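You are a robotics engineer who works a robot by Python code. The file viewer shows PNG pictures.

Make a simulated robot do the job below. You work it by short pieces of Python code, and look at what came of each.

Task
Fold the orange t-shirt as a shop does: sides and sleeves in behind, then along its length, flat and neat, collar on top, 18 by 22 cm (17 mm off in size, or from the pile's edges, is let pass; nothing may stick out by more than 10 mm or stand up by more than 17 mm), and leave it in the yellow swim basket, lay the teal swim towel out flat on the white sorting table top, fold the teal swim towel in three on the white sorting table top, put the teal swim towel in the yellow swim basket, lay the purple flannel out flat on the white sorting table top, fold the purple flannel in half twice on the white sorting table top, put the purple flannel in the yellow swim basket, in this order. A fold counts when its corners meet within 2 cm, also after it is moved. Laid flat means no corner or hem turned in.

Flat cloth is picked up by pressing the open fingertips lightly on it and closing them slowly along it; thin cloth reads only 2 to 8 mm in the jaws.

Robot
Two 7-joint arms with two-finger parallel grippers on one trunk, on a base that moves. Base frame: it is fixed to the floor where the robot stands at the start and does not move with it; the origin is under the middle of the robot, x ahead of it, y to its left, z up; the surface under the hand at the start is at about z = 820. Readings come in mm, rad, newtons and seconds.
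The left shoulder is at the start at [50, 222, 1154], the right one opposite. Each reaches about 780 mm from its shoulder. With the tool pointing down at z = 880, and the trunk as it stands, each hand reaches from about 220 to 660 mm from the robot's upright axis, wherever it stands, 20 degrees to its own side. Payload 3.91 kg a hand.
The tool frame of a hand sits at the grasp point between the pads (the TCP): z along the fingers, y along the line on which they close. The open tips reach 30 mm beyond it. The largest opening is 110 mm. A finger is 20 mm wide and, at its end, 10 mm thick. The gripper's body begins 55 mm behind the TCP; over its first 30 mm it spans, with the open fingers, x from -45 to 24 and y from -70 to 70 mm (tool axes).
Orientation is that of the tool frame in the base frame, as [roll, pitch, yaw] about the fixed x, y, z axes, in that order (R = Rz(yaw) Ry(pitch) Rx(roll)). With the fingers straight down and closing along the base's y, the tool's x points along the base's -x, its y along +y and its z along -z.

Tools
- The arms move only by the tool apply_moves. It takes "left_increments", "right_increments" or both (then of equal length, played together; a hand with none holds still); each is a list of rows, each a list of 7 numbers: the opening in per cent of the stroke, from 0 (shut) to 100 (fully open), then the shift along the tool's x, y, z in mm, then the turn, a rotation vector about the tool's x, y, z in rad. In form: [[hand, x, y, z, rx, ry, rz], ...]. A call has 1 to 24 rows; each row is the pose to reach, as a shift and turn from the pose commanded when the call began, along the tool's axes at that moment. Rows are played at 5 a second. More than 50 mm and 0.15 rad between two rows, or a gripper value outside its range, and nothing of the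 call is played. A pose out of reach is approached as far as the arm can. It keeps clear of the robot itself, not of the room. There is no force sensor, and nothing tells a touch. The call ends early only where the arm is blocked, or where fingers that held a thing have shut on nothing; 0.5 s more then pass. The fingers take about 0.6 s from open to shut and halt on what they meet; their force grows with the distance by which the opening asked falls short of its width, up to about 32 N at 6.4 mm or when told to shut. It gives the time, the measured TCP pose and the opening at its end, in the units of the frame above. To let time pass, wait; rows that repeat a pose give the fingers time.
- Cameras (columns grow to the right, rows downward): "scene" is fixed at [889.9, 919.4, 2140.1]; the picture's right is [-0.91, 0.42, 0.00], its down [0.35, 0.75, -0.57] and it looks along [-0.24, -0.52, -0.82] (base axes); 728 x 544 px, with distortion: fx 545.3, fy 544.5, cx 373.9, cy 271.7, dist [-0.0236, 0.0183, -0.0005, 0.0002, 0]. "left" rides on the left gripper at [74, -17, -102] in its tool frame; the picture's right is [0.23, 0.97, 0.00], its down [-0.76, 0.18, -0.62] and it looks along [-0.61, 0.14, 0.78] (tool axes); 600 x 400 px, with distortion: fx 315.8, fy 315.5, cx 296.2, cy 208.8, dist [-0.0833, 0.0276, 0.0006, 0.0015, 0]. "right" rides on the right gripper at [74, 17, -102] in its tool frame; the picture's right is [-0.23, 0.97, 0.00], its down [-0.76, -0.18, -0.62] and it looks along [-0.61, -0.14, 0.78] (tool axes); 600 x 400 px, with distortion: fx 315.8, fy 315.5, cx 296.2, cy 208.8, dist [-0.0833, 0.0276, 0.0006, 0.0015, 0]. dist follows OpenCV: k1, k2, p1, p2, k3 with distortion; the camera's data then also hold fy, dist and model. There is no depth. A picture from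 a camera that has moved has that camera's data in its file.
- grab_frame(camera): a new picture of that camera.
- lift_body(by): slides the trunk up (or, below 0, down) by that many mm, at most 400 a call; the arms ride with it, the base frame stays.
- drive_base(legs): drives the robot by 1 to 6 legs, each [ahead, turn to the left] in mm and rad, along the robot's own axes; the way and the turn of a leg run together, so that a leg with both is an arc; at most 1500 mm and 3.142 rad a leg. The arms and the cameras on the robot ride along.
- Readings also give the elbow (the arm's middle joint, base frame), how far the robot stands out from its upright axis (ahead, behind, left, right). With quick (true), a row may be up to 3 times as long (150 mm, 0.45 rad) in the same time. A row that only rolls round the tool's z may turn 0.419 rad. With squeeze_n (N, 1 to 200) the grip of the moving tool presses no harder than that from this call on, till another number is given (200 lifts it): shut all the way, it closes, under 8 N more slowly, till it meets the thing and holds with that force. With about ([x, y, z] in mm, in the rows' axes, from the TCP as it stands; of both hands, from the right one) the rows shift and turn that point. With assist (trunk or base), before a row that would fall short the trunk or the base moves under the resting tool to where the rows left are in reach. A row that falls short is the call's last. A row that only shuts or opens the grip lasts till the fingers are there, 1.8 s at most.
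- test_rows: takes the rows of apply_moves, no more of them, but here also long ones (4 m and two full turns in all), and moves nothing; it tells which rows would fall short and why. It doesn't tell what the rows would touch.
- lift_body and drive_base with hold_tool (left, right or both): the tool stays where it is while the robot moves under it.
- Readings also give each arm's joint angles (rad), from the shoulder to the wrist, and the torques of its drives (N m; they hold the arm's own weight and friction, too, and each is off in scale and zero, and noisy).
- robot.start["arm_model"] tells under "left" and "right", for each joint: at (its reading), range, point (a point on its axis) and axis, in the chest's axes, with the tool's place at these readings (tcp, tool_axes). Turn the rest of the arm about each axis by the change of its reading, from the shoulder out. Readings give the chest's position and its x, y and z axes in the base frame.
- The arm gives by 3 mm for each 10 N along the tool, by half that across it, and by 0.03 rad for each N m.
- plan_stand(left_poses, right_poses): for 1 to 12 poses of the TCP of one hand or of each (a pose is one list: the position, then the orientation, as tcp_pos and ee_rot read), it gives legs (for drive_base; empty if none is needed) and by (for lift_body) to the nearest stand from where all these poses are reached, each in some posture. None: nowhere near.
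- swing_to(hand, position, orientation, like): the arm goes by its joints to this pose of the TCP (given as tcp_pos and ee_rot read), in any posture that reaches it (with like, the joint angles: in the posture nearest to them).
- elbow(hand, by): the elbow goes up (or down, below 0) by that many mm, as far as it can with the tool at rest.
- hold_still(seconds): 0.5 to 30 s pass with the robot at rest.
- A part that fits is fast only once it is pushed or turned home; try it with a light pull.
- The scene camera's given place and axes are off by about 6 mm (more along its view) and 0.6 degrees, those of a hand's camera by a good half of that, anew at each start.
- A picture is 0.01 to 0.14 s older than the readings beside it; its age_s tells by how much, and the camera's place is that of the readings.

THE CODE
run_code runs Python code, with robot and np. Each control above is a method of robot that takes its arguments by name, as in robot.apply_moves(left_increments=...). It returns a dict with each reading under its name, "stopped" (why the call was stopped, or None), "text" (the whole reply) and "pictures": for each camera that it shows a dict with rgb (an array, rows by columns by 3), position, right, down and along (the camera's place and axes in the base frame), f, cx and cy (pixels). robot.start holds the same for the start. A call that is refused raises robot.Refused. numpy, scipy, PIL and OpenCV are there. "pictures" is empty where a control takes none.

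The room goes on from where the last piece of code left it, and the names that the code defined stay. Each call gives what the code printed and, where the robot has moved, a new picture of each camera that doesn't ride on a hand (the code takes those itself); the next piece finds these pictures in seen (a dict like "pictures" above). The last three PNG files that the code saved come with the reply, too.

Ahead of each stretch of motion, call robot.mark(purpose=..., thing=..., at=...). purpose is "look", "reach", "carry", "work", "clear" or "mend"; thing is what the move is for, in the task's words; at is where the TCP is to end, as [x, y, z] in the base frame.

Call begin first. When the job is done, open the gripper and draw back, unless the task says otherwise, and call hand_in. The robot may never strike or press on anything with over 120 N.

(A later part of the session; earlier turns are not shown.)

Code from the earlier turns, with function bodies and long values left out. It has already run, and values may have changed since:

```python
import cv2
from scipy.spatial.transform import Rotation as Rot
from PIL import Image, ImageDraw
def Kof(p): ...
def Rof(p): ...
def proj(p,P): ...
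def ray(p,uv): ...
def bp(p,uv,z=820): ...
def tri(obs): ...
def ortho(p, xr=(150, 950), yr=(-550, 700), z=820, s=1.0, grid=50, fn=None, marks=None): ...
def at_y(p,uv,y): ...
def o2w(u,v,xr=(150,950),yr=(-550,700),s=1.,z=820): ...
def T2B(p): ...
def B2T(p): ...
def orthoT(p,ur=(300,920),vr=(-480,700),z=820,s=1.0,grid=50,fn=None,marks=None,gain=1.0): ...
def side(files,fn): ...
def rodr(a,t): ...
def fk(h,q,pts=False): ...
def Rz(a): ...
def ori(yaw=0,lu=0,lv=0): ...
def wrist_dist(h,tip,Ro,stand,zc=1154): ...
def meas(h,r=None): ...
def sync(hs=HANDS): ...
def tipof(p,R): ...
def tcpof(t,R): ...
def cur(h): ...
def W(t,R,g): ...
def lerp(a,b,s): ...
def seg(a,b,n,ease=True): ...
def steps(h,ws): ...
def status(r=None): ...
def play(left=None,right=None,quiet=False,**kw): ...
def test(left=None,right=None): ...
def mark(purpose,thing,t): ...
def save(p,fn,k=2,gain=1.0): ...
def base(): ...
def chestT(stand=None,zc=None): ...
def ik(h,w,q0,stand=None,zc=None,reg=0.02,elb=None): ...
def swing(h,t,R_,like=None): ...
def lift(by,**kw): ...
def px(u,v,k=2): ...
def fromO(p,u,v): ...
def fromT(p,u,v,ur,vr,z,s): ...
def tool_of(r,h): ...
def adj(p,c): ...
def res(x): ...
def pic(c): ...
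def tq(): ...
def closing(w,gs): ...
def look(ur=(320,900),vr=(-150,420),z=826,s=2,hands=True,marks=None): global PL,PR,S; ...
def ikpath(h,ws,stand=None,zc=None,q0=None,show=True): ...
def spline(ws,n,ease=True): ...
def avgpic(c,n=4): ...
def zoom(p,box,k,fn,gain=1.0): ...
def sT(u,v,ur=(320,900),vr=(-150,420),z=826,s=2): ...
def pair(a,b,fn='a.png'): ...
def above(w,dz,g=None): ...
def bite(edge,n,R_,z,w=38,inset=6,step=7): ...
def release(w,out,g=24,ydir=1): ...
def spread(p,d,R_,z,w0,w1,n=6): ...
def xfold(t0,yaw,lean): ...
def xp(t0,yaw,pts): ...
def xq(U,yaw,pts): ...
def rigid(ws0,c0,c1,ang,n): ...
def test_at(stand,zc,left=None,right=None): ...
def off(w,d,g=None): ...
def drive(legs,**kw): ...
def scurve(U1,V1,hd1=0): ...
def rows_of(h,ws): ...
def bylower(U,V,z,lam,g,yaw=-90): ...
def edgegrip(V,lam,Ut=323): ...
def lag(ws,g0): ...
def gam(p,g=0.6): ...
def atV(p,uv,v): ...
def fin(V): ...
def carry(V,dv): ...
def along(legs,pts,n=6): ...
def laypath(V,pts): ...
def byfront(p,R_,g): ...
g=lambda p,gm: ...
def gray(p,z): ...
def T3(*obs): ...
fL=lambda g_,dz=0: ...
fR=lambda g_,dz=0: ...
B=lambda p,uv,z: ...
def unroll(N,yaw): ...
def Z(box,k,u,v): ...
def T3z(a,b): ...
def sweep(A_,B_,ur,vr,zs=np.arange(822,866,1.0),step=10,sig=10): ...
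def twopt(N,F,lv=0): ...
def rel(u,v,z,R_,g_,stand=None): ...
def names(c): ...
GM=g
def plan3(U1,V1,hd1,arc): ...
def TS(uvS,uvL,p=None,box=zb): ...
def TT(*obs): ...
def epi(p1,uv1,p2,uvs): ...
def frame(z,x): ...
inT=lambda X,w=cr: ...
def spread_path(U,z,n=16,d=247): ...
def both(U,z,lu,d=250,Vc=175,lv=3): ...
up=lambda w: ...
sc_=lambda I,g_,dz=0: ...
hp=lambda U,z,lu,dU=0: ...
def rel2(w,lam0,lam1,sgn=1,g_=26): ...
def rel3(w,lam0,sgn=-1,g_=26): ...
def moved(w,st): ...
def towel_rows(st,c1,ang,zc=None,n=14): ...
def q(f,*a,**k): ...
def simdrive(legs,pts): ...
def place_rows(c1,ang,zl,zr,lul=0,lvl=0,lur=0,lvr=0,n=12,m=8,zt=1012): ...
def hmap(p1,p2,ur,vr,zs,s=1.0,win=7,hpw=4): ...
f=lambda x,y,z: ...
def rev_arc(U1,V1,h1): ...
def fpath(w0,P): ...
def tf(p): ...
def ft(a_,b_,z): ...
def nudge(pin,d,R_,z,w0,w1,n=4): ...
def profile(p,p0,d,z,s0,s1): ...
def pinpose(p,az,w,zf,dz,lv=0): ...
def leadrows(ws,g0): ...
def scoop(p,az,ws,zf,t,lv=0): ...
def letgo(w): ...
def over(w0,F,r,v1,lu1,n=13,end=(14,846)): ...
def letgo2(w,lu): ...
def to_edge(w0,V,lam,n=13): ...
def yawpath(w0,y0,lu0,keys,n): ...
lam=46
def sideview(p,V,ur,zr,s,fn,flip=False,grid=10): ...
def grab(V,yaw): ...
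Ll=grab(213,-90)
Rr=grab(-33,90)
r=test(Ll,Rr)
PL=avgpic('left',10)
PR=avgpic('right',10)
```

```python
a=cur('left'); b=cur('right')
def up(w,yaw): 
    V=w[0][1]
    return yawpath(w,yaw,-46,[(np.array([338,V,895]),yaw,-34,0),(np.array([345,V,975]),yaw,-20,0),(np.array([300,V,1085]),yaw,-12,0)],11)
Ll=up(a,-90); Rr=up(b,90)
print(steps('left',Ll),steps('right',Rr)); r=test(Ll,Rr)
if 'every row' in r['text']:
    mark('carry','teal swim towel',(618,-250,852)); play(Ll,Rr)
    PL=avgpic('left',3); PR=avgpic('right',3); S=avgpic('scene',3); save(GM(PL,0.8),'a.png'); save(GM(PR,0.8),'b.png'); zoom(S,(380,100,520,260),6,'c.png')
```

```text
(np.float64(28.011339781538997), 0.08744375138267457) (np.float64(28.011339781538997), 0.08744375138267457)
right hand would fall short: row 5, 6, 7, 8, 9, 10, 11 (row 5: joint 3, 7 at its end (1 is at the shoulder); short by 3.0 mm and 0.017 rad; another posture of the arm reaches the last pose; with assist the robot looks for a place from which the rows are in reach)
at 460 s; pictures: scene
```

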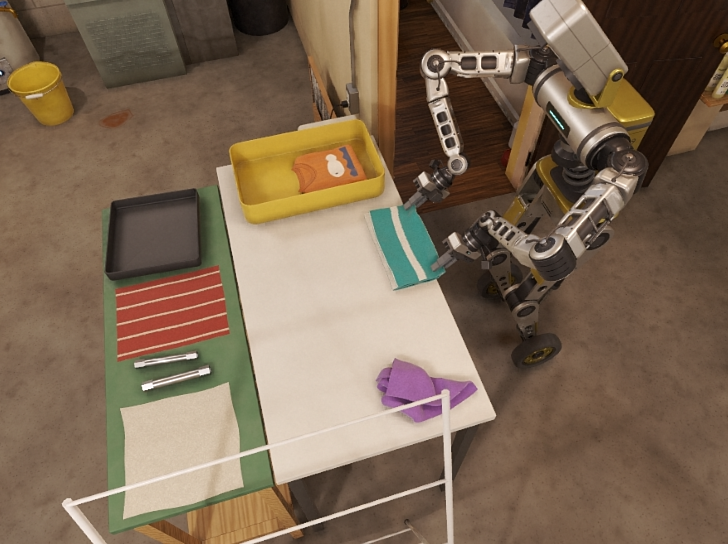

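```python
from scipy.interpolate import PchipInterpolator
HALF=np.linalg.norm(a[0]-b[0])/2; print(HALF)
def pairpose(c,rot,lam,g_=0,roll=0):
    M=Rz(np.radians(rot)); Mr=Rot.from_rotvec([0,np.radians(roll),0]).as_matrix()
    return W(np.array(c,float)+Mr@M@[0,HALF,0],Mr@M@ori(-90,-lam),g_),W(np.array(c,float)-Mr@M@[0,HALF,0],Mr@M@ori(90,-lam),g_)
def pairpath(keys,n,ease=0.3):
    P=np.array([np.r_[k[0],k[1],k[2],k[3] if len(k)>3 else 0] for k in keys],float)
    d=np.r_[0,np.cumsum([max((np.linalg.norm(P[i+1,:3]-P[i,:3])+HALF*np.radians(abs(P[i+1,3]-P[i,3])))/40,np.radians(np.hypot(P[i+1,3]-P[i,3],P[i+1,4]-P[i,4]))/0.15) for i in range(len(P)-1)])]
    f=PchipInterpolator(d/d[-1],P); ss=np.arange(1,n+1)/n; ss=(1-ease)*ss+ease*(0.5-0.5*np.cos(np.pi*ss))
    o=[pairpose(x[:3],x[3],x[4],0,x[5]) for x in f(ss)]
    return [x[0] for x in o],[x[1] for x in o]
c0=(a[0]+b[0])/2
Ll,Rr=pairpath([(c0,0,46),([336,90,900],0,40),([340,88,980],-8,35),([310,70,1085],-35,30)],12)
print(steps('left',Ll),steps('right',Rr)); r=test(Ll,Rr); _=ikpath('right',Rr[2::3])
if 'every row' in r['text']:
    mark('carry','teal swim towel',(618,-250,852)); play(Ll,Rr)
    PL=avgpic('left',3); PR=avgpic('right',3); S=avgpic('scene',3); save(GM(PL,0.8),'a.png'); save(GM(PR,0.8),'b.png'); zoom(S,(360,80,520,260),6,'c.png')
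```

```text
123.0
(np.float64(27.85474269424846), 0.08540152177643291) (np.float64(26.80021590452149), 0.08540152177643293)
every row is in reach
   right [336. -33. 905.] [ 1.84  0.47 -2.33  2.1  -2.49  1.07 -2.67] 0.0 [ 176. -257. 1255.]
   right [322. -34. 981.] [ 2.03  0.49 -2.19  2.15 -2.08  1.17 -2.78] 0.0 [ 156. -263. 1305.]
   right [ 285.  -34. 1044.] [ 2.18  0.47 -2.05  2.18 -1.74  1.36 -2.67] 0.0 [ 139. -256. 1344.]
   right [ 239.  -31. 1085.] [ 2.29  0.41 -1.94  2.19 -1.47  1.5  -2.46] 0.0 [ 125. -238. 1374.]
left tip [ 380.5  170.5 1084.1] err [-0.1 -0.3 -0.9] rot err 0.003 w 7.8 q [ 1.99  0.67 -1.86  1.8   1.62 -1.02 -1.02] elbow [ 136.  477. 1295.]
right tip [ 240.6  -30.9 1085.3] err [ 1.1 -0.2  0.3] rot err 0.004 w 7.8 q [ 2.3   0.4  -1.97  2.19 -1.47  1.48 -2.45] elbow [ 124. -236. 1381.]
t 464.1 chest [-140.   86. 1200.] stopped None
at 466 s; pictures: scene, a.png, b.png, c.png
```

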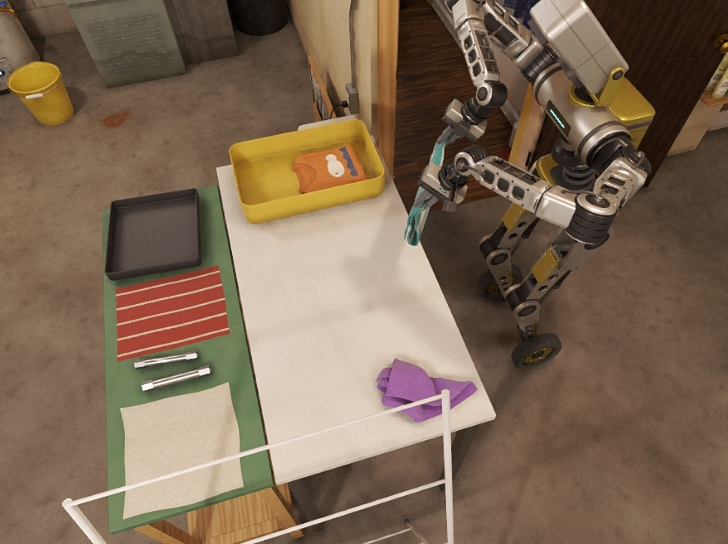

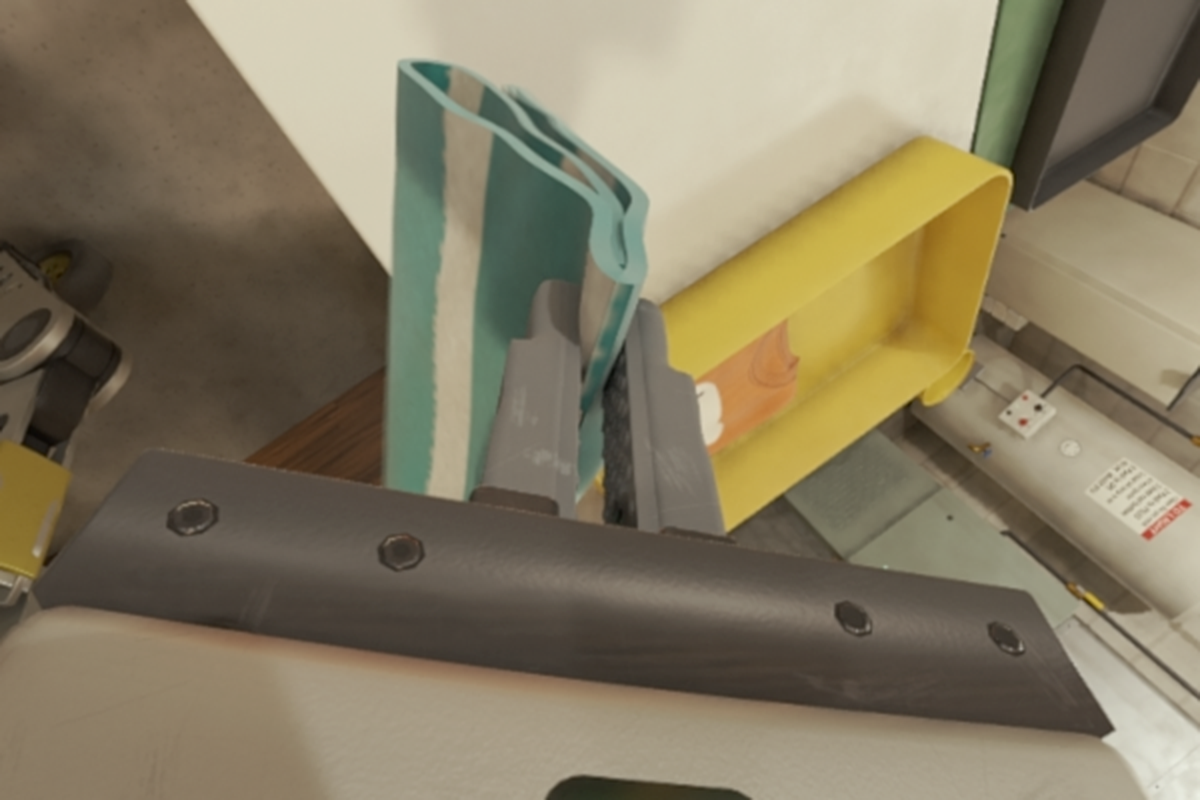

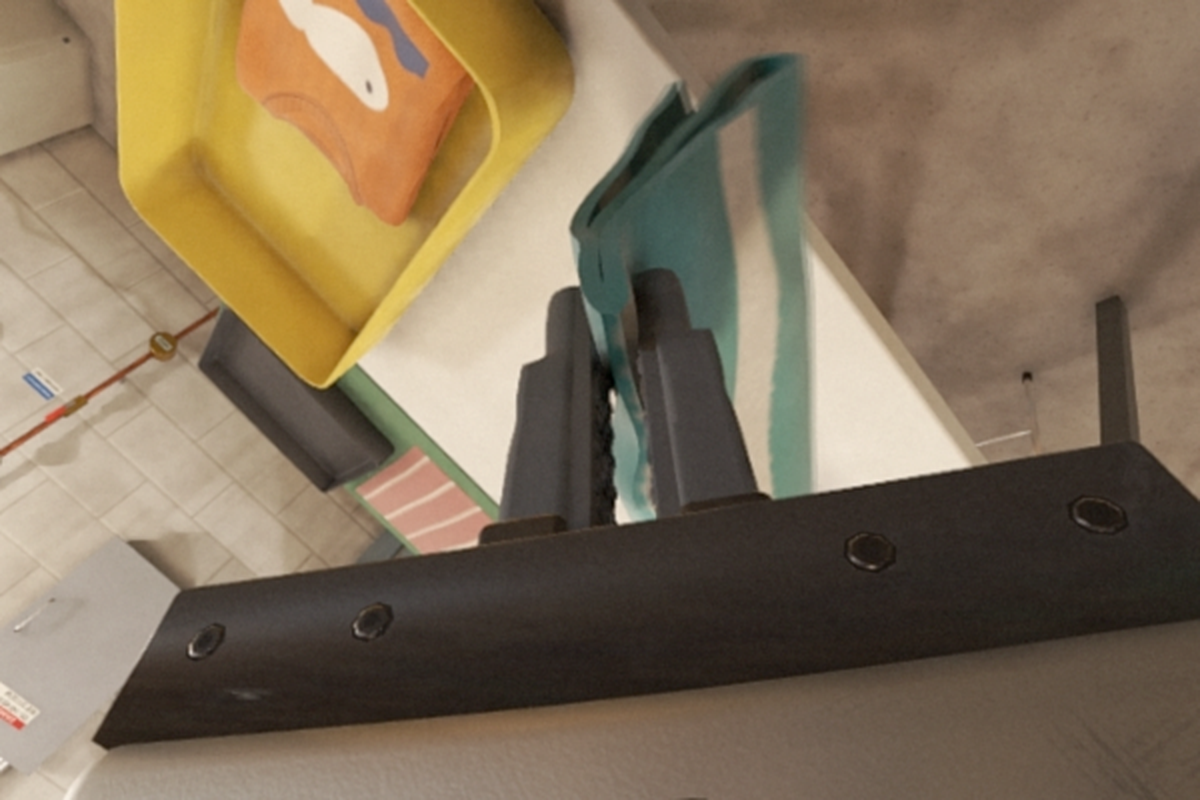

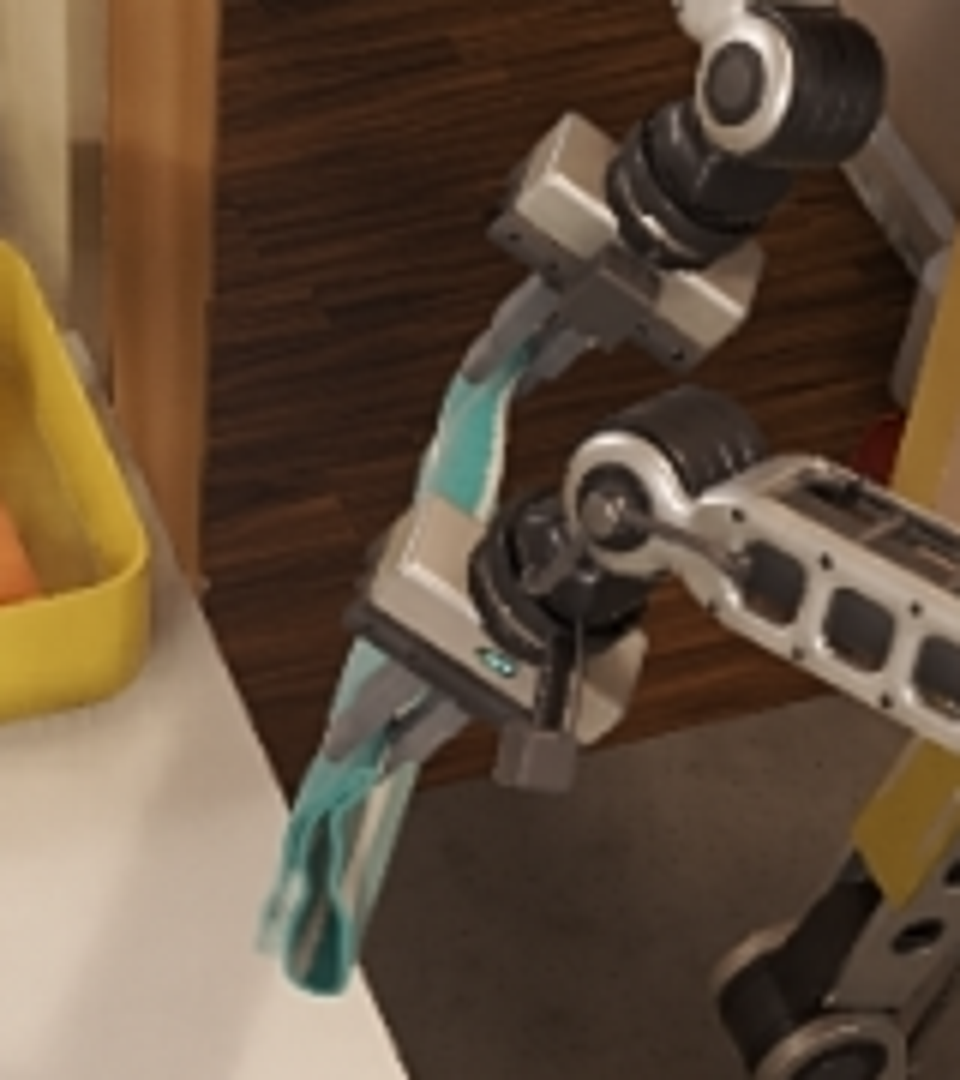

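```python
def laykeys(st,cu):
    U,V,h=base(); a=cur('left'); b=cur('right'); M=Rz(np.radians(st[2]-h))
    c=np.array([st[0],st[1],0])+M@((a[0]+b[0])/2-[U,V,0])
    return [(c,-35+st[2]-h,30,0),([cu,-345,1075],-88,33,0),([cu,-368,1005],-90,34,2),([cu,-366,968],-90,34,2.5),([cu,-335,920],-90,32,2.5),([cu,-290,880],-90,27,2.5),([cu,-255,858],-90,23,2.5),([cu,-238,851],-90,22,2.5)]
for st in [(183,-105,-17),(188,-112,-15),(175,-110,-19),(180,-125,-17)]:
  for cu in (618,605):
    Ll,Rr=pairpath(laykeys(st,cu),22)
    r=q(test_at,st,1200,Ll,Rr); print(st,cu,r['text'][:240].replace('\n',' | '))
print(Ll[-1][0],Rr[-1][0]); _=ikpath('right',Rr[1::4],stand=st,zc=1200)
```

```text
(183, -105, -17) 618 every row is in reach
(183, -105, -17) 605 every row is in reach
(188, -112, -15) 618 every row is in reach
(188, -112, -15) 605 every row is in reach
(175, -110, -19) 618 every row is in reach
(175, -110, -19) 605 every row is in reach
(180, -125, -17) 618 every row is in reach
(180, -125, -17) 605 every row is in reach
[ 727.88293125 -238.          845.63481535] [ 482.11706875 -238.          856.36518465]
   right [ 497. -347. 1085.] [ 2.31  0.34 -1.98  2.17 -1.39  1.53 -2.28] 0.0 [ 347. -494. 1387.]
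   right [ 483. -342. 1081.] [ 2.31  0.23 -2.01  2.06 -1.23  1.59 -2.  ] 0.0 [ 362. -465. 1391.]
   right [ 482. -361. 1051.] [ 2.25  0.22 -2.1   2.04 -1.25  1.58 -1.91] 0.0 [ 375. -466. 1376.]
   right [ 482. -360.  956.] [ 2.03  0.12 -2.23  1.99 -1.41  1.45 -1.79] 0.0 [ 417. -450. 1321.]
   right [ 482. -298.  891.] [ 1.85 -0.03 -2.23  1.87 -1.46  1.35 -1.69] 0.0 [ 446. -412. 1271.]
   right [ 482. -238.  856.] [ 1.74 -0.14 -2.2   1.74 -1.48  1.29 -1.65] 0.0 [ 457. -381. 1237.]
at 466 s; pictures: scene
```

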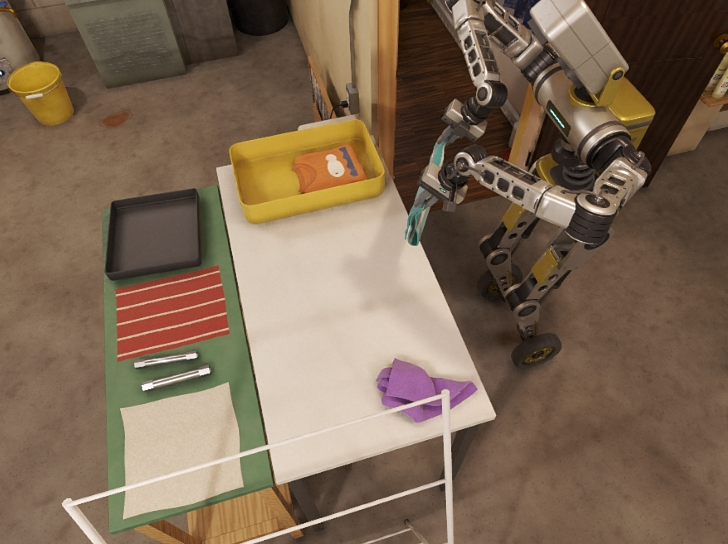

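```python
legs=plan3(178,-108,-16,-30); print(np.round(legs,2))
if abs(legs[0][0])<25:
    U0,V0,h0=base(); d=np.array([178-U0,-108-V0]); hm=np.degrees(np.arctan2(d[1],d[0])); t=np.radians(2*(-16-hm))
    legs=[[0,np.radians(-16-h0)-t],[np.linalg.norm(d)/np.sinc(t/2/np.pi),t]]
print(np.round(legs,2))
r=drive(legs); status()
```

```text
[[ -6.78   0.  ]
 [  0.    -0.8 ]
 [384.89   0.52]]
[[  0.    -0.82]
 [379.34   0.54]]
base [ 178.9 -113.1  -15.8] None
left tip [ 705.5 -174.3 1084.6] err [0. 0. 0.] rot err 0.0 w 7.8 q [ 1.99  0.67 -1.86  1.8   1.62 -1.02 -1.03] elbow [ 556.  187. 1294.]
right tip [ 516.1 -329.3 1084.9] err [0. 0. 0.] rot err 0.0 w 7.8 q [ 2.3   0.4  -1.97  2.19 -1.47  1.48 -2.45] elbow [ 348. -494. 1381.]
t 470.8 chest [ 182. -113. 1200.] stopped None
at 471 s; pictures: scene
```

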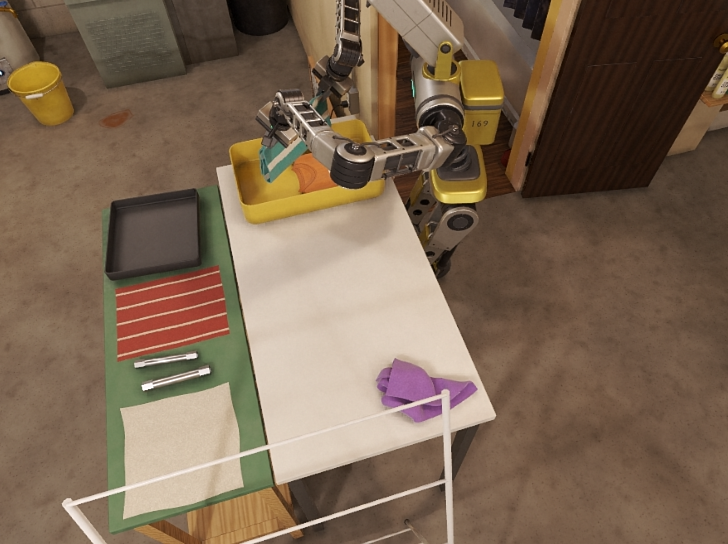

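```python
print(base())
print(laykeys(base(),618))
```

```text
(np.float64(178.9338215337676), np.float64(-113.12863258840268), np.float64(-15.776678041337584))
[(array([ 610.80773355, -251.81804509, 1084.76924998]), np.float64(-35.0), 30, 0), ([618, -345, 1075], -88, 33, 0), ([618, -368, 1005], -90, 34, 2), ([618, -366, 968], -90, 34, 2.5), ([618, -335, 920], -90, 32, 2.5), ([618, -290, 880], -90, 27, 2.5), ([618, -255, 858], -90, 23, 2.5), ([618, -238, 851], -90, 22, 2.5)]
at 471 s; pictures: none, as the robot has not moved
```

```python
look(ur=(320,900),vr=(-480,100),z=900,s=1.6)
save(S,'a.png')
K=laykeys(base(),618); K[0]=(K[0][0],-50.8,30,0)
a=cur('left'); b=cur('right'); d=a[0]-b[0]
print(np.degrees(np.arctan2(-d[0],d[1])))
p0=pairpose(K[0][0],-50.8,30)
print(p0[0][0],a[0],Rot.from_matrix(p0[0][1].T@a[1]).magnitude(),Rot.from_matrix(p0[1][1].T@b[1]).magnitude())
status()
```

```text
-50.69754466950479
[ 706.12590566 -174.07844087 1084.76924998] [ 705.49430139 -174.31121108 1084.58925038] 0.004523001072015192 0.0028248861646853686
left tip [ 705.5 -174.3 1084.6] err [0. 0. 0.] rot err 0.0 w 7.8 q [ 1.99  0.67 -1.86  1.8   1.62 -1.02 -1.03] elbow [ 556.  187. 1294.]
right tip [ 516.1 -329.3 1084.9] err [0. 0. 0.] rot err 0.0 w 7.8 q [ 2.3   0.4  -1.97  2.19 -1.47  1.48 -2.45] elbow [ 348. -494. 1381.]
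t 470.8 chest [ 182. -113. 1200.] stopped None
at 473 s; pictures: b.png, c.png, a.png
```

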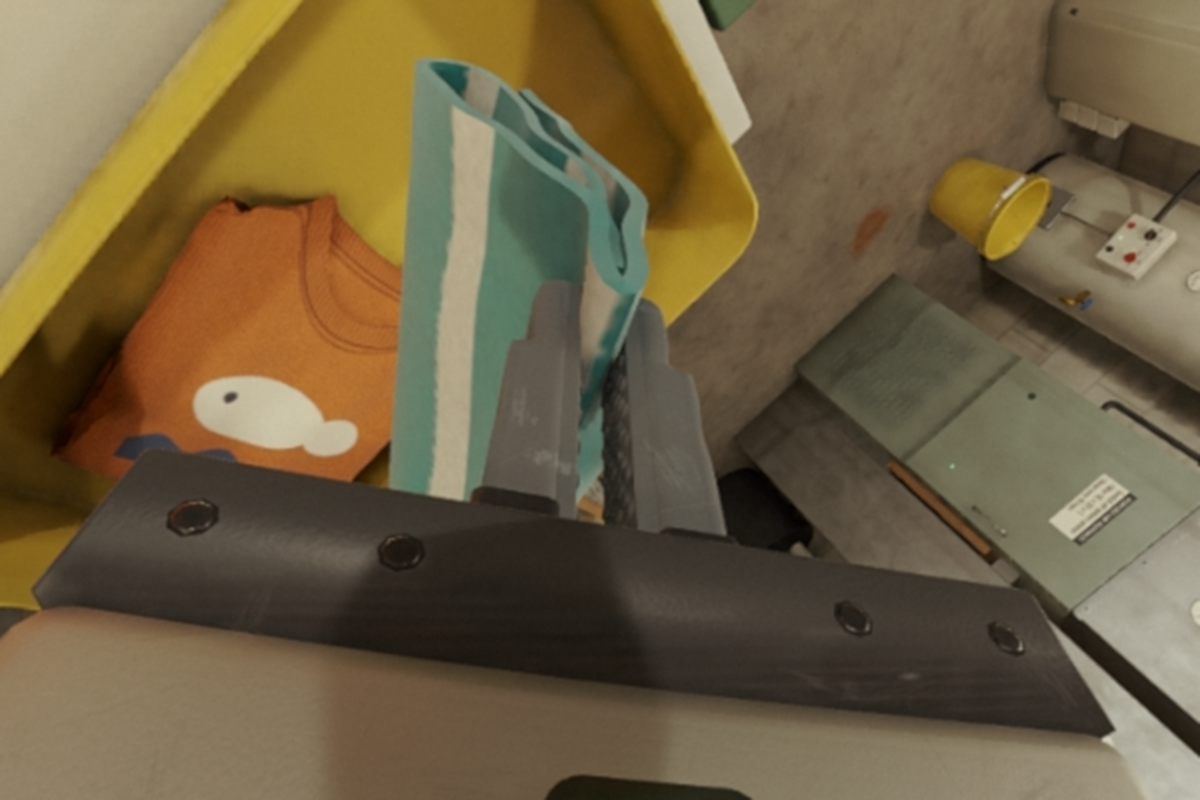

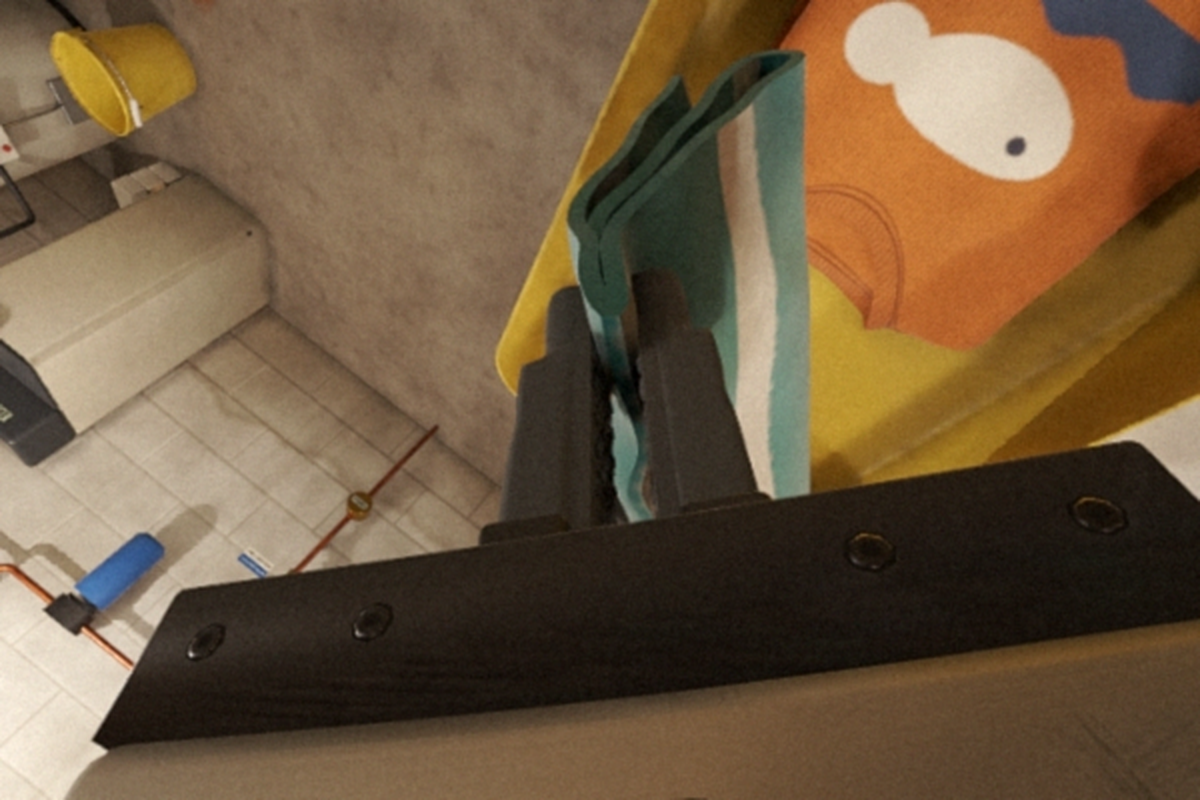

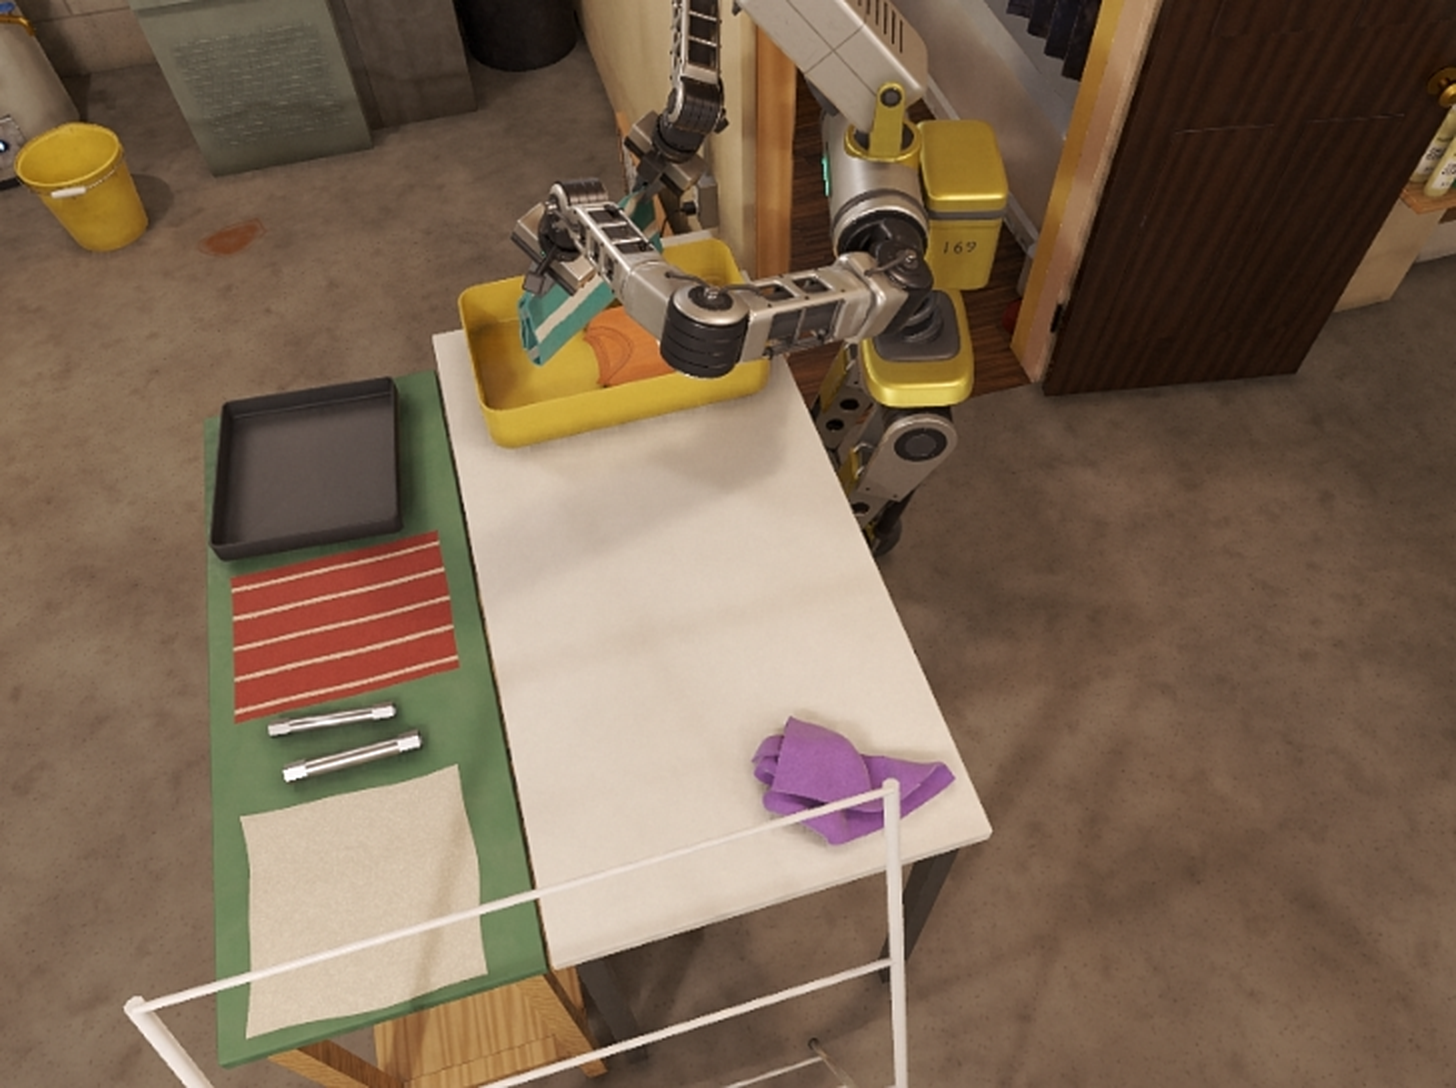

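```python
K=laykeys(base(),618); K[0]=(K[0][0],-50.75,30,0)
Ll,Rr=pairpath(K,22)
for i,(l,r_) in enumerate(zip(Ll,Rr)): print(i,l[0].round(),r_[0].round())
print(steps('left',Ll),steps('right',Rr))
r=test(Ll,Rr)
```

```text
0 [ 714. -194. 1085.] [ 510. -331. 1085.]
1 [ 721. -215. 1084.] [ 505. -333. 1084.]
2 [ 727. -236. 1084.] [ 501. -334. 1084.]
3 [ 732. -259. 1083.] [ 498. -335. 1083.]
4 [ 736. -280. 1082.] [ 496. -336. 1082.]
5 [ 738. -300. 1081.] [ 495. -338. 1081.]
6 [ 740. -318. 1079.] [ 495. -341. 1079.]
7 [ 741. -333. 1077.] [ 495. -346. 1077.]
8 [ 741. -345. 1072.] [ 495. -352. 1072.]
9 [ 741. -357. 1052.] [ 495. -360. 1054.]
10 [ 741. -366. 1022.] [ 495. -366. 1029.]
11 [ 741. -368.  995.] [ 495. -368. 1004.]
12 [ 741. -367.  969.] [ 495. -367.  980.]
13 [ 741. -361.  947.] [ 495. -361.  958.]
14 [ 741. -346.  927.] [ 495. -346.  938.]
15 [ 741. -331.  910.] [ 495. -331.  920.]
16 [ 741. -315.  894.] [ 495. -315.  905.]
17 [ 741. -299.  881.] [ 495. -299.  892.]
18 [ 741. -283.  869.] [ 495. -283.  880.]
19 [ 741. -267.  859.] [ 495. -267.  870.]
20 [ 741. -252.  851.] [ 495. -252.  862.]
21 [ 741. -238.  846.] [ 495. -238.  856.]
(np.float64(30.92832107388384), 0.09444260791265507) (np.float64(26.7971802681493), 0.09444260791265512)
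every row is in reach
at 473 s; pictures: scene
```

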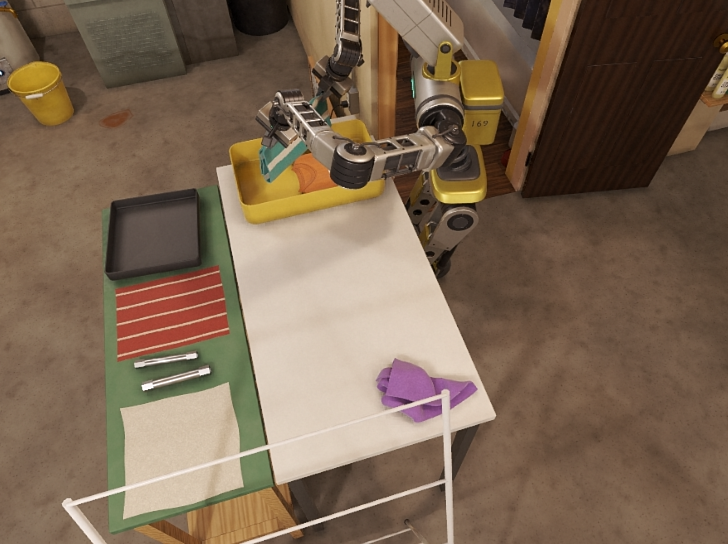

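```python
mark('carry','teal swim towel',(Ll[-1][0]+Rr[-1][0])/2)
r=play(Ll[:12],Rr[:12])
look(ur=(320,900),vr=(-480,100),z=900,s=1.6)
save(S,'a.png')
```

```text
left tip [ 741.1 -367.8  994.5] err [ 0.2  0.1 -0.2] rot err 0.007 w 7.8 q [ 1.55 -0.01 -1.63  0.7   1.99 -1.05 -2.26] elbow [ 571.  -17. 1191.]
right tip [ 494.9 -368.1 1004. ] err [-0.2 -0.1  0.2] rot err 0.004 w 7.8 q [ 2.13  0.24 -2.19  2.02 -1.37  1.54 -1.89] elbow [ 398. -463. 1344.]
t 475.7 chest [ 182. -113. 1198.] stopped None
at 476 s; pictures: scene, b.png, c.png, a.png
```

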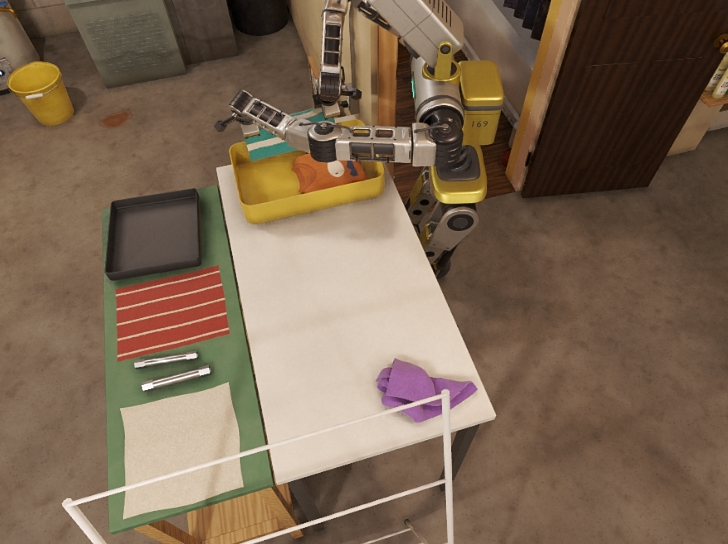

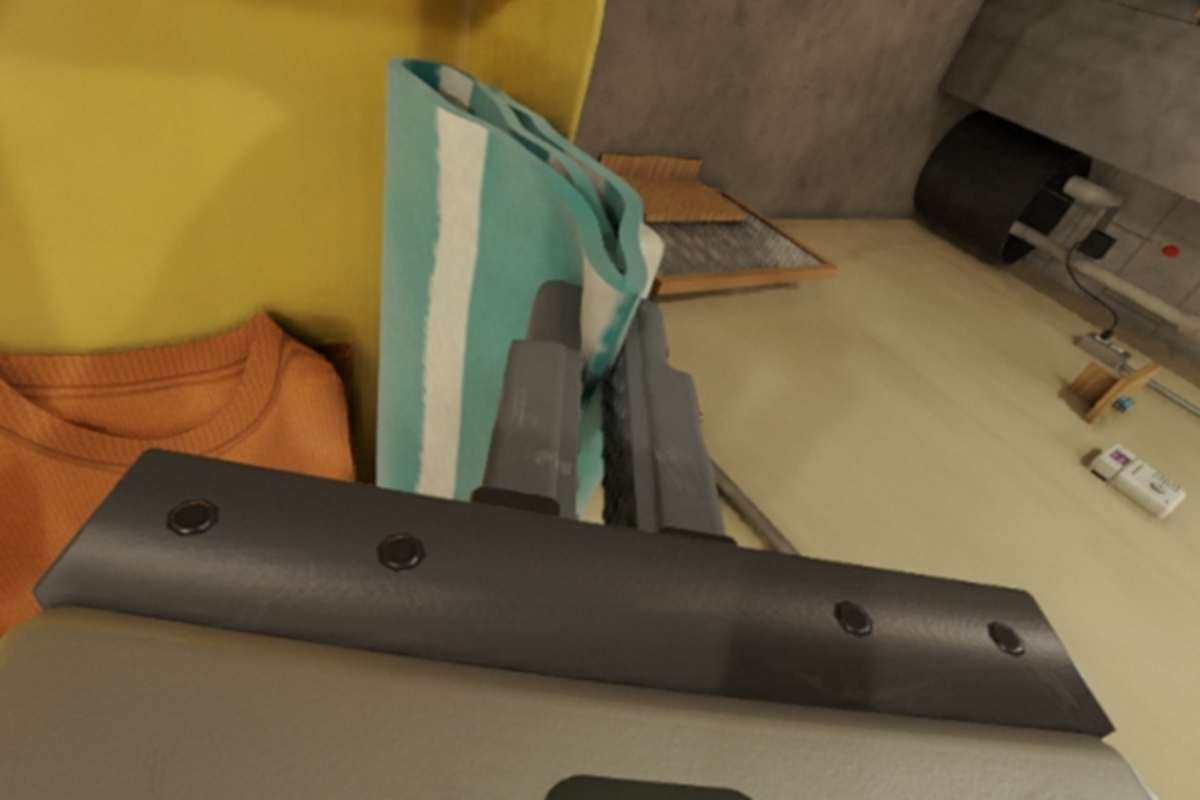

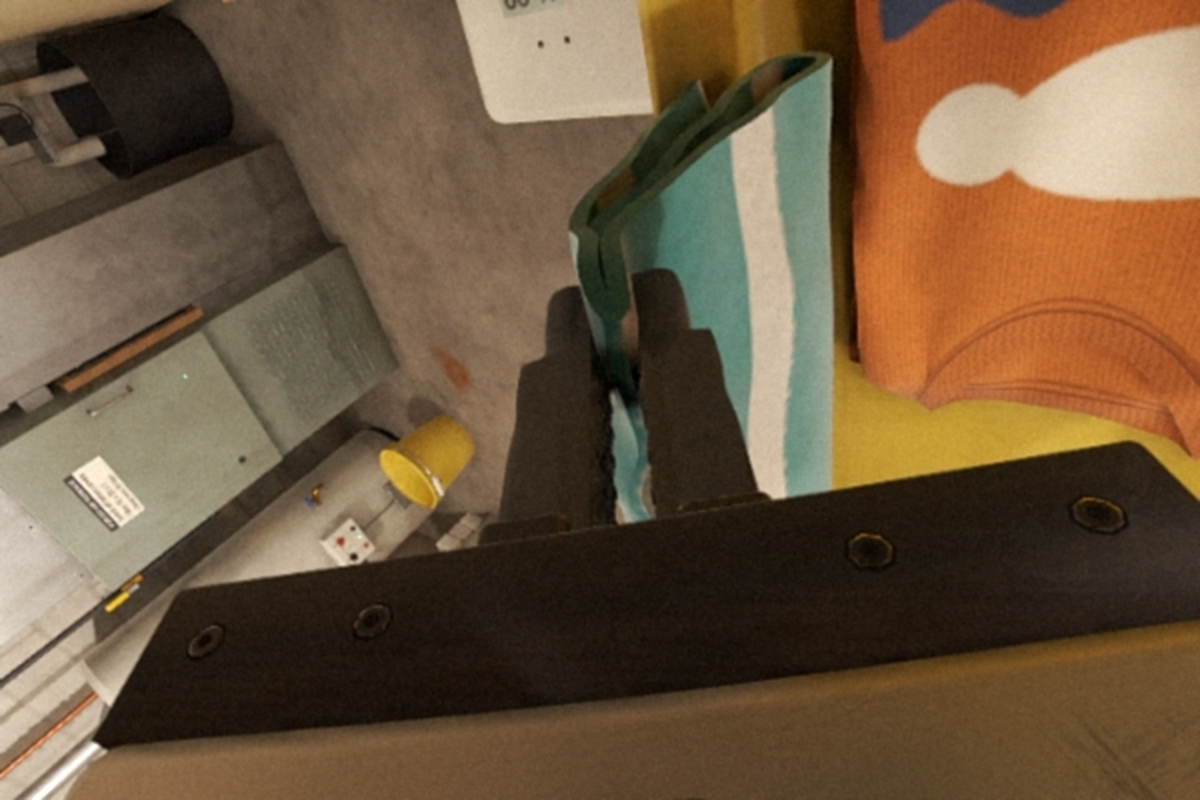

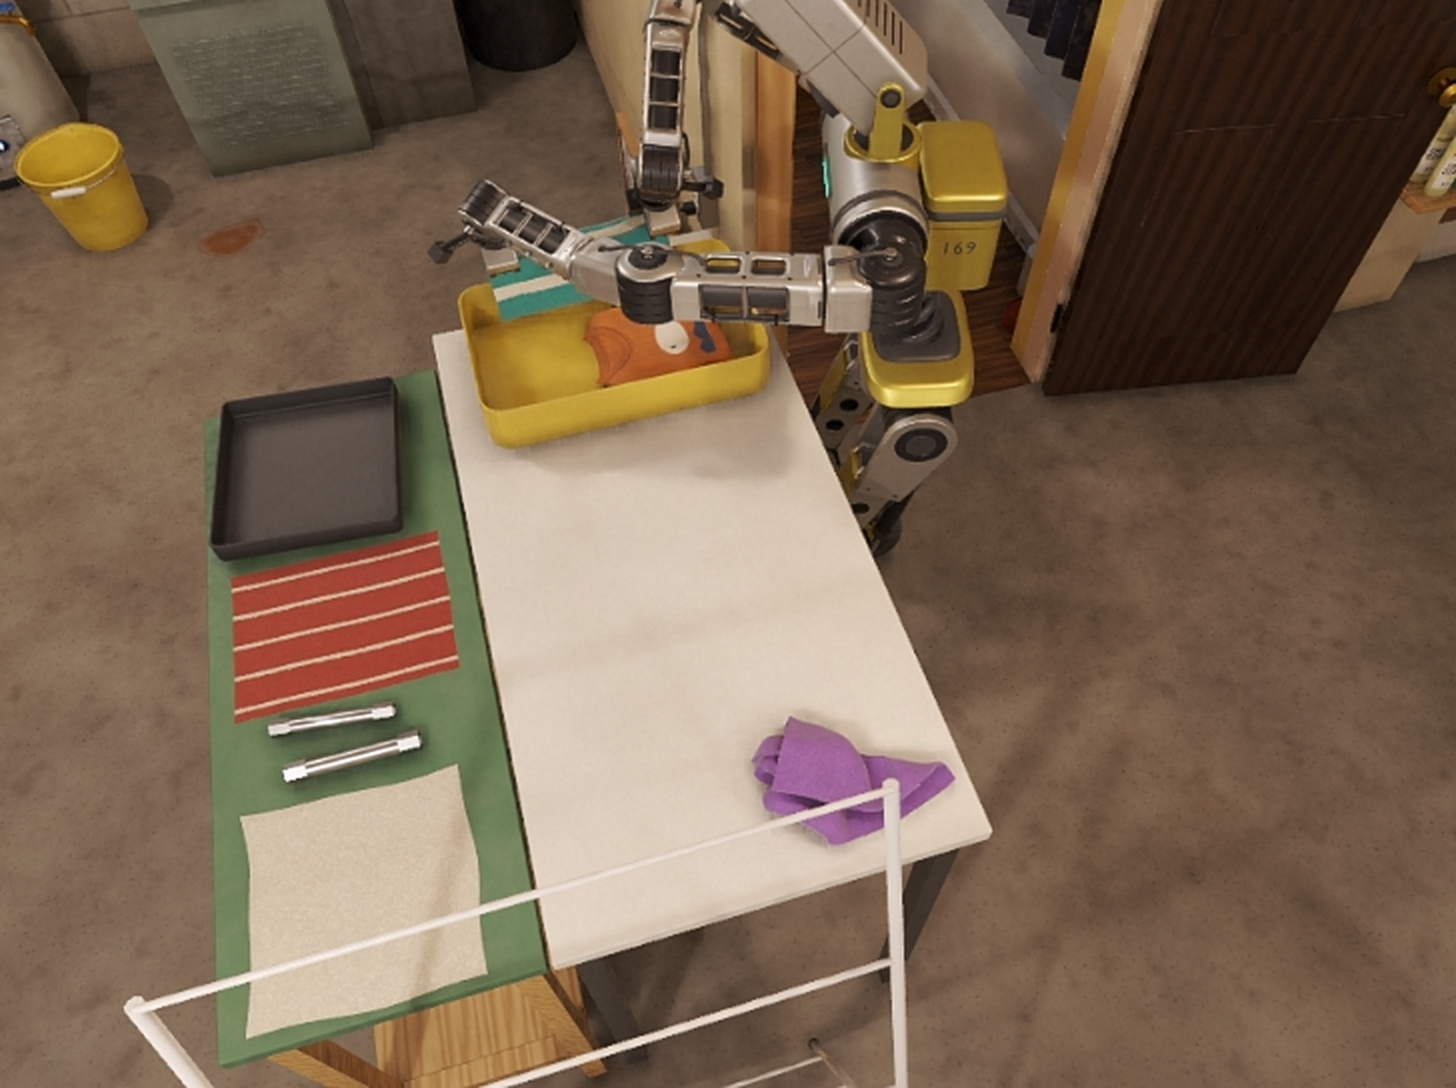

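```python
def frontview(p,U,vr,zr,s,fn,grid=10):
    vs=np.arange(vr[1],vr[0],-1/s); zs=np.arange(zr[1],zr[0],-1/s)
    Zg,Vg=np.meshgrid(zs,vs,indexing='ij')
    uv=proj(p,T2B(np.stack([np.full_like(Vg,U),Vg,Zg],-1))).astype(np.float32)
    I=Image.fromarray(cv2.remap(p['rgb'],uv[...,0],uv[...,1],cv2.INTER_CUBIC)); d=ImageDraw.Draw(I,'RGBA')
    for v in range(int(np.ceil(vr[0]/grid))*grid,int(vr[1]),grid): d.line([((vr[1]-v)*s,0),((vr[1]-v)*s,I.height)],fill=(0,0,255,45)); d.text(((vr[1]-v)*s+2,2),str(v),fill=(0,0,200,255))
    for z in range(int(np.ceil(zr[0]/grid))*grid,int(zr[1]),grid): d.line([(0,(zr[1]-z)*s),(I.width,(zr[1]-z)*s)],fill=(0,0,255,45)); d.text((2,(zr[1]-z)*s),str(z),fill=(0,0,200,255))
    I.save(fn)
frontview(GM(PR,0.7),470,(-440,-320),(820,1030),4,'c.png')
frontview(GM(PL,0.8),766,(-440,-320),(820,1030),4,'b.png')
print(T3((PL,(392,60)),(S,(502,319))))
```

```text
(array([ 762. , -360.2,  867.5]), array([3., 3.]))
at 476 s; pictures: c.png, b.png
```

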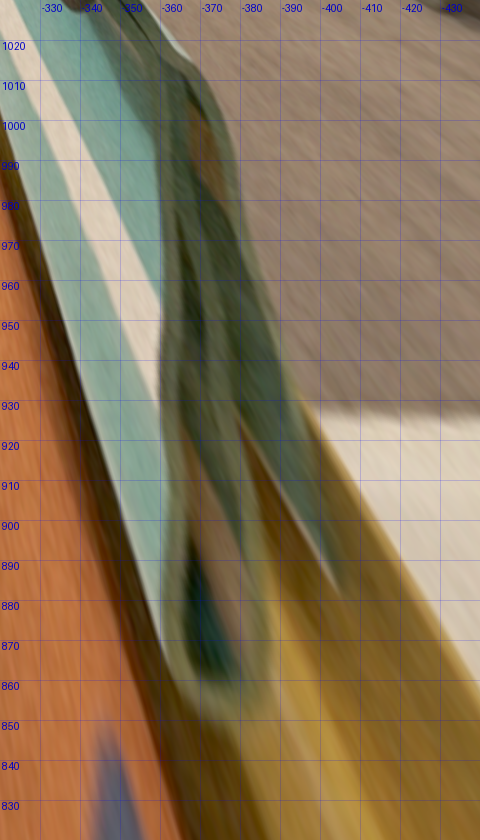

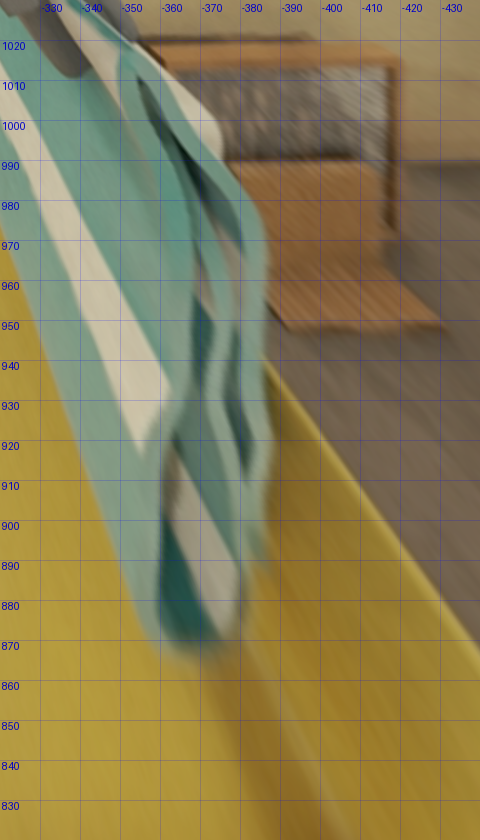

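```python
a=cur('left'); b=cur('right'); c0=(a[0]+b[0])/2; print(c0)
K=[(c0,-90,34,2.2),([618,-374,972],-90,33,2.5),([618,-362,954],-90,33,2.5),([618,-340,936],-90,32,2.5),([618,-310,911],-90,30,2.5),([618,-280,885],-90,27,2.5),([618,-254,863],-90,24,2.5),([618,-243,855],-90,22,2.5)]
Ll,Rr=pairpath(K,11)
for i,(l,r_) in enumerate(zip(Ll,Rr)): print(i,l[0].round(),r_[0].round())
print(steps('left',Ll),steps('right',Rr))
r=test(Ll,Rr)
if 'every row' in r['text']:
    r=play(Ll,Rr)
    look(ur=(320,900),vr=(-480,100),z=900,s=1.6)
    save(S,'a.png')
```

```text
[ 618.         -367.93761488  999.25596152]
0 [ 741. -373.  980.] [ 495. -373.  990.]
1 [ 741. -374.  964.] [ 495. -374.  975.]
2 [ 741. -362.  949.] [ 495. -362.  959.]
3 [ 741. -346.  936.] [ 495. -346.  946.]
4 [ 741. -330.  922.] [ 495. -330.  933.]
5 [ 741. -313.  908.] [ 495. -313.  919.]
6 [ 741. -297.  894.] [ 495. -297.  905.]
7 [ 741. -281.  881.] [ 495. -281.  892.]
8 [ 741. -267.  869.] [ 495. -267.  879.]
9 [ 741. -255.  858.] [ 495. -255.  869.]
10 [ 741. -243.  850.] [ 495. -243.  860.]
(np.float64(21.131473225265598), 0.03618745571315758) (np.float64(21.131473225265598), 0.03618745571315756)
every row is in reach
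left tip [ 741.4 -242.8  849.6] err [ 0.5  0.2 -0. ] rot err 0.002 w 7.4 q [ 1.38  0.24 -1.76  0.93  1.85 -0.98 -2.27] elbow [ 581.   58. 1140.]
right tip [ 495.7 -242.9  860.4] err [0.6 0.1 0. ] rot err 0.008 w 7.8 q [ 1.74 -0.07 -2.2   1.76 -1.5   1.31 -1.67] elbow [ 462. -386. 1237.]
t 479.7 chest [ 182. -113. 1201.] stopped None
at 480 s; pictures: scene, b.png, c.png, a.png
```

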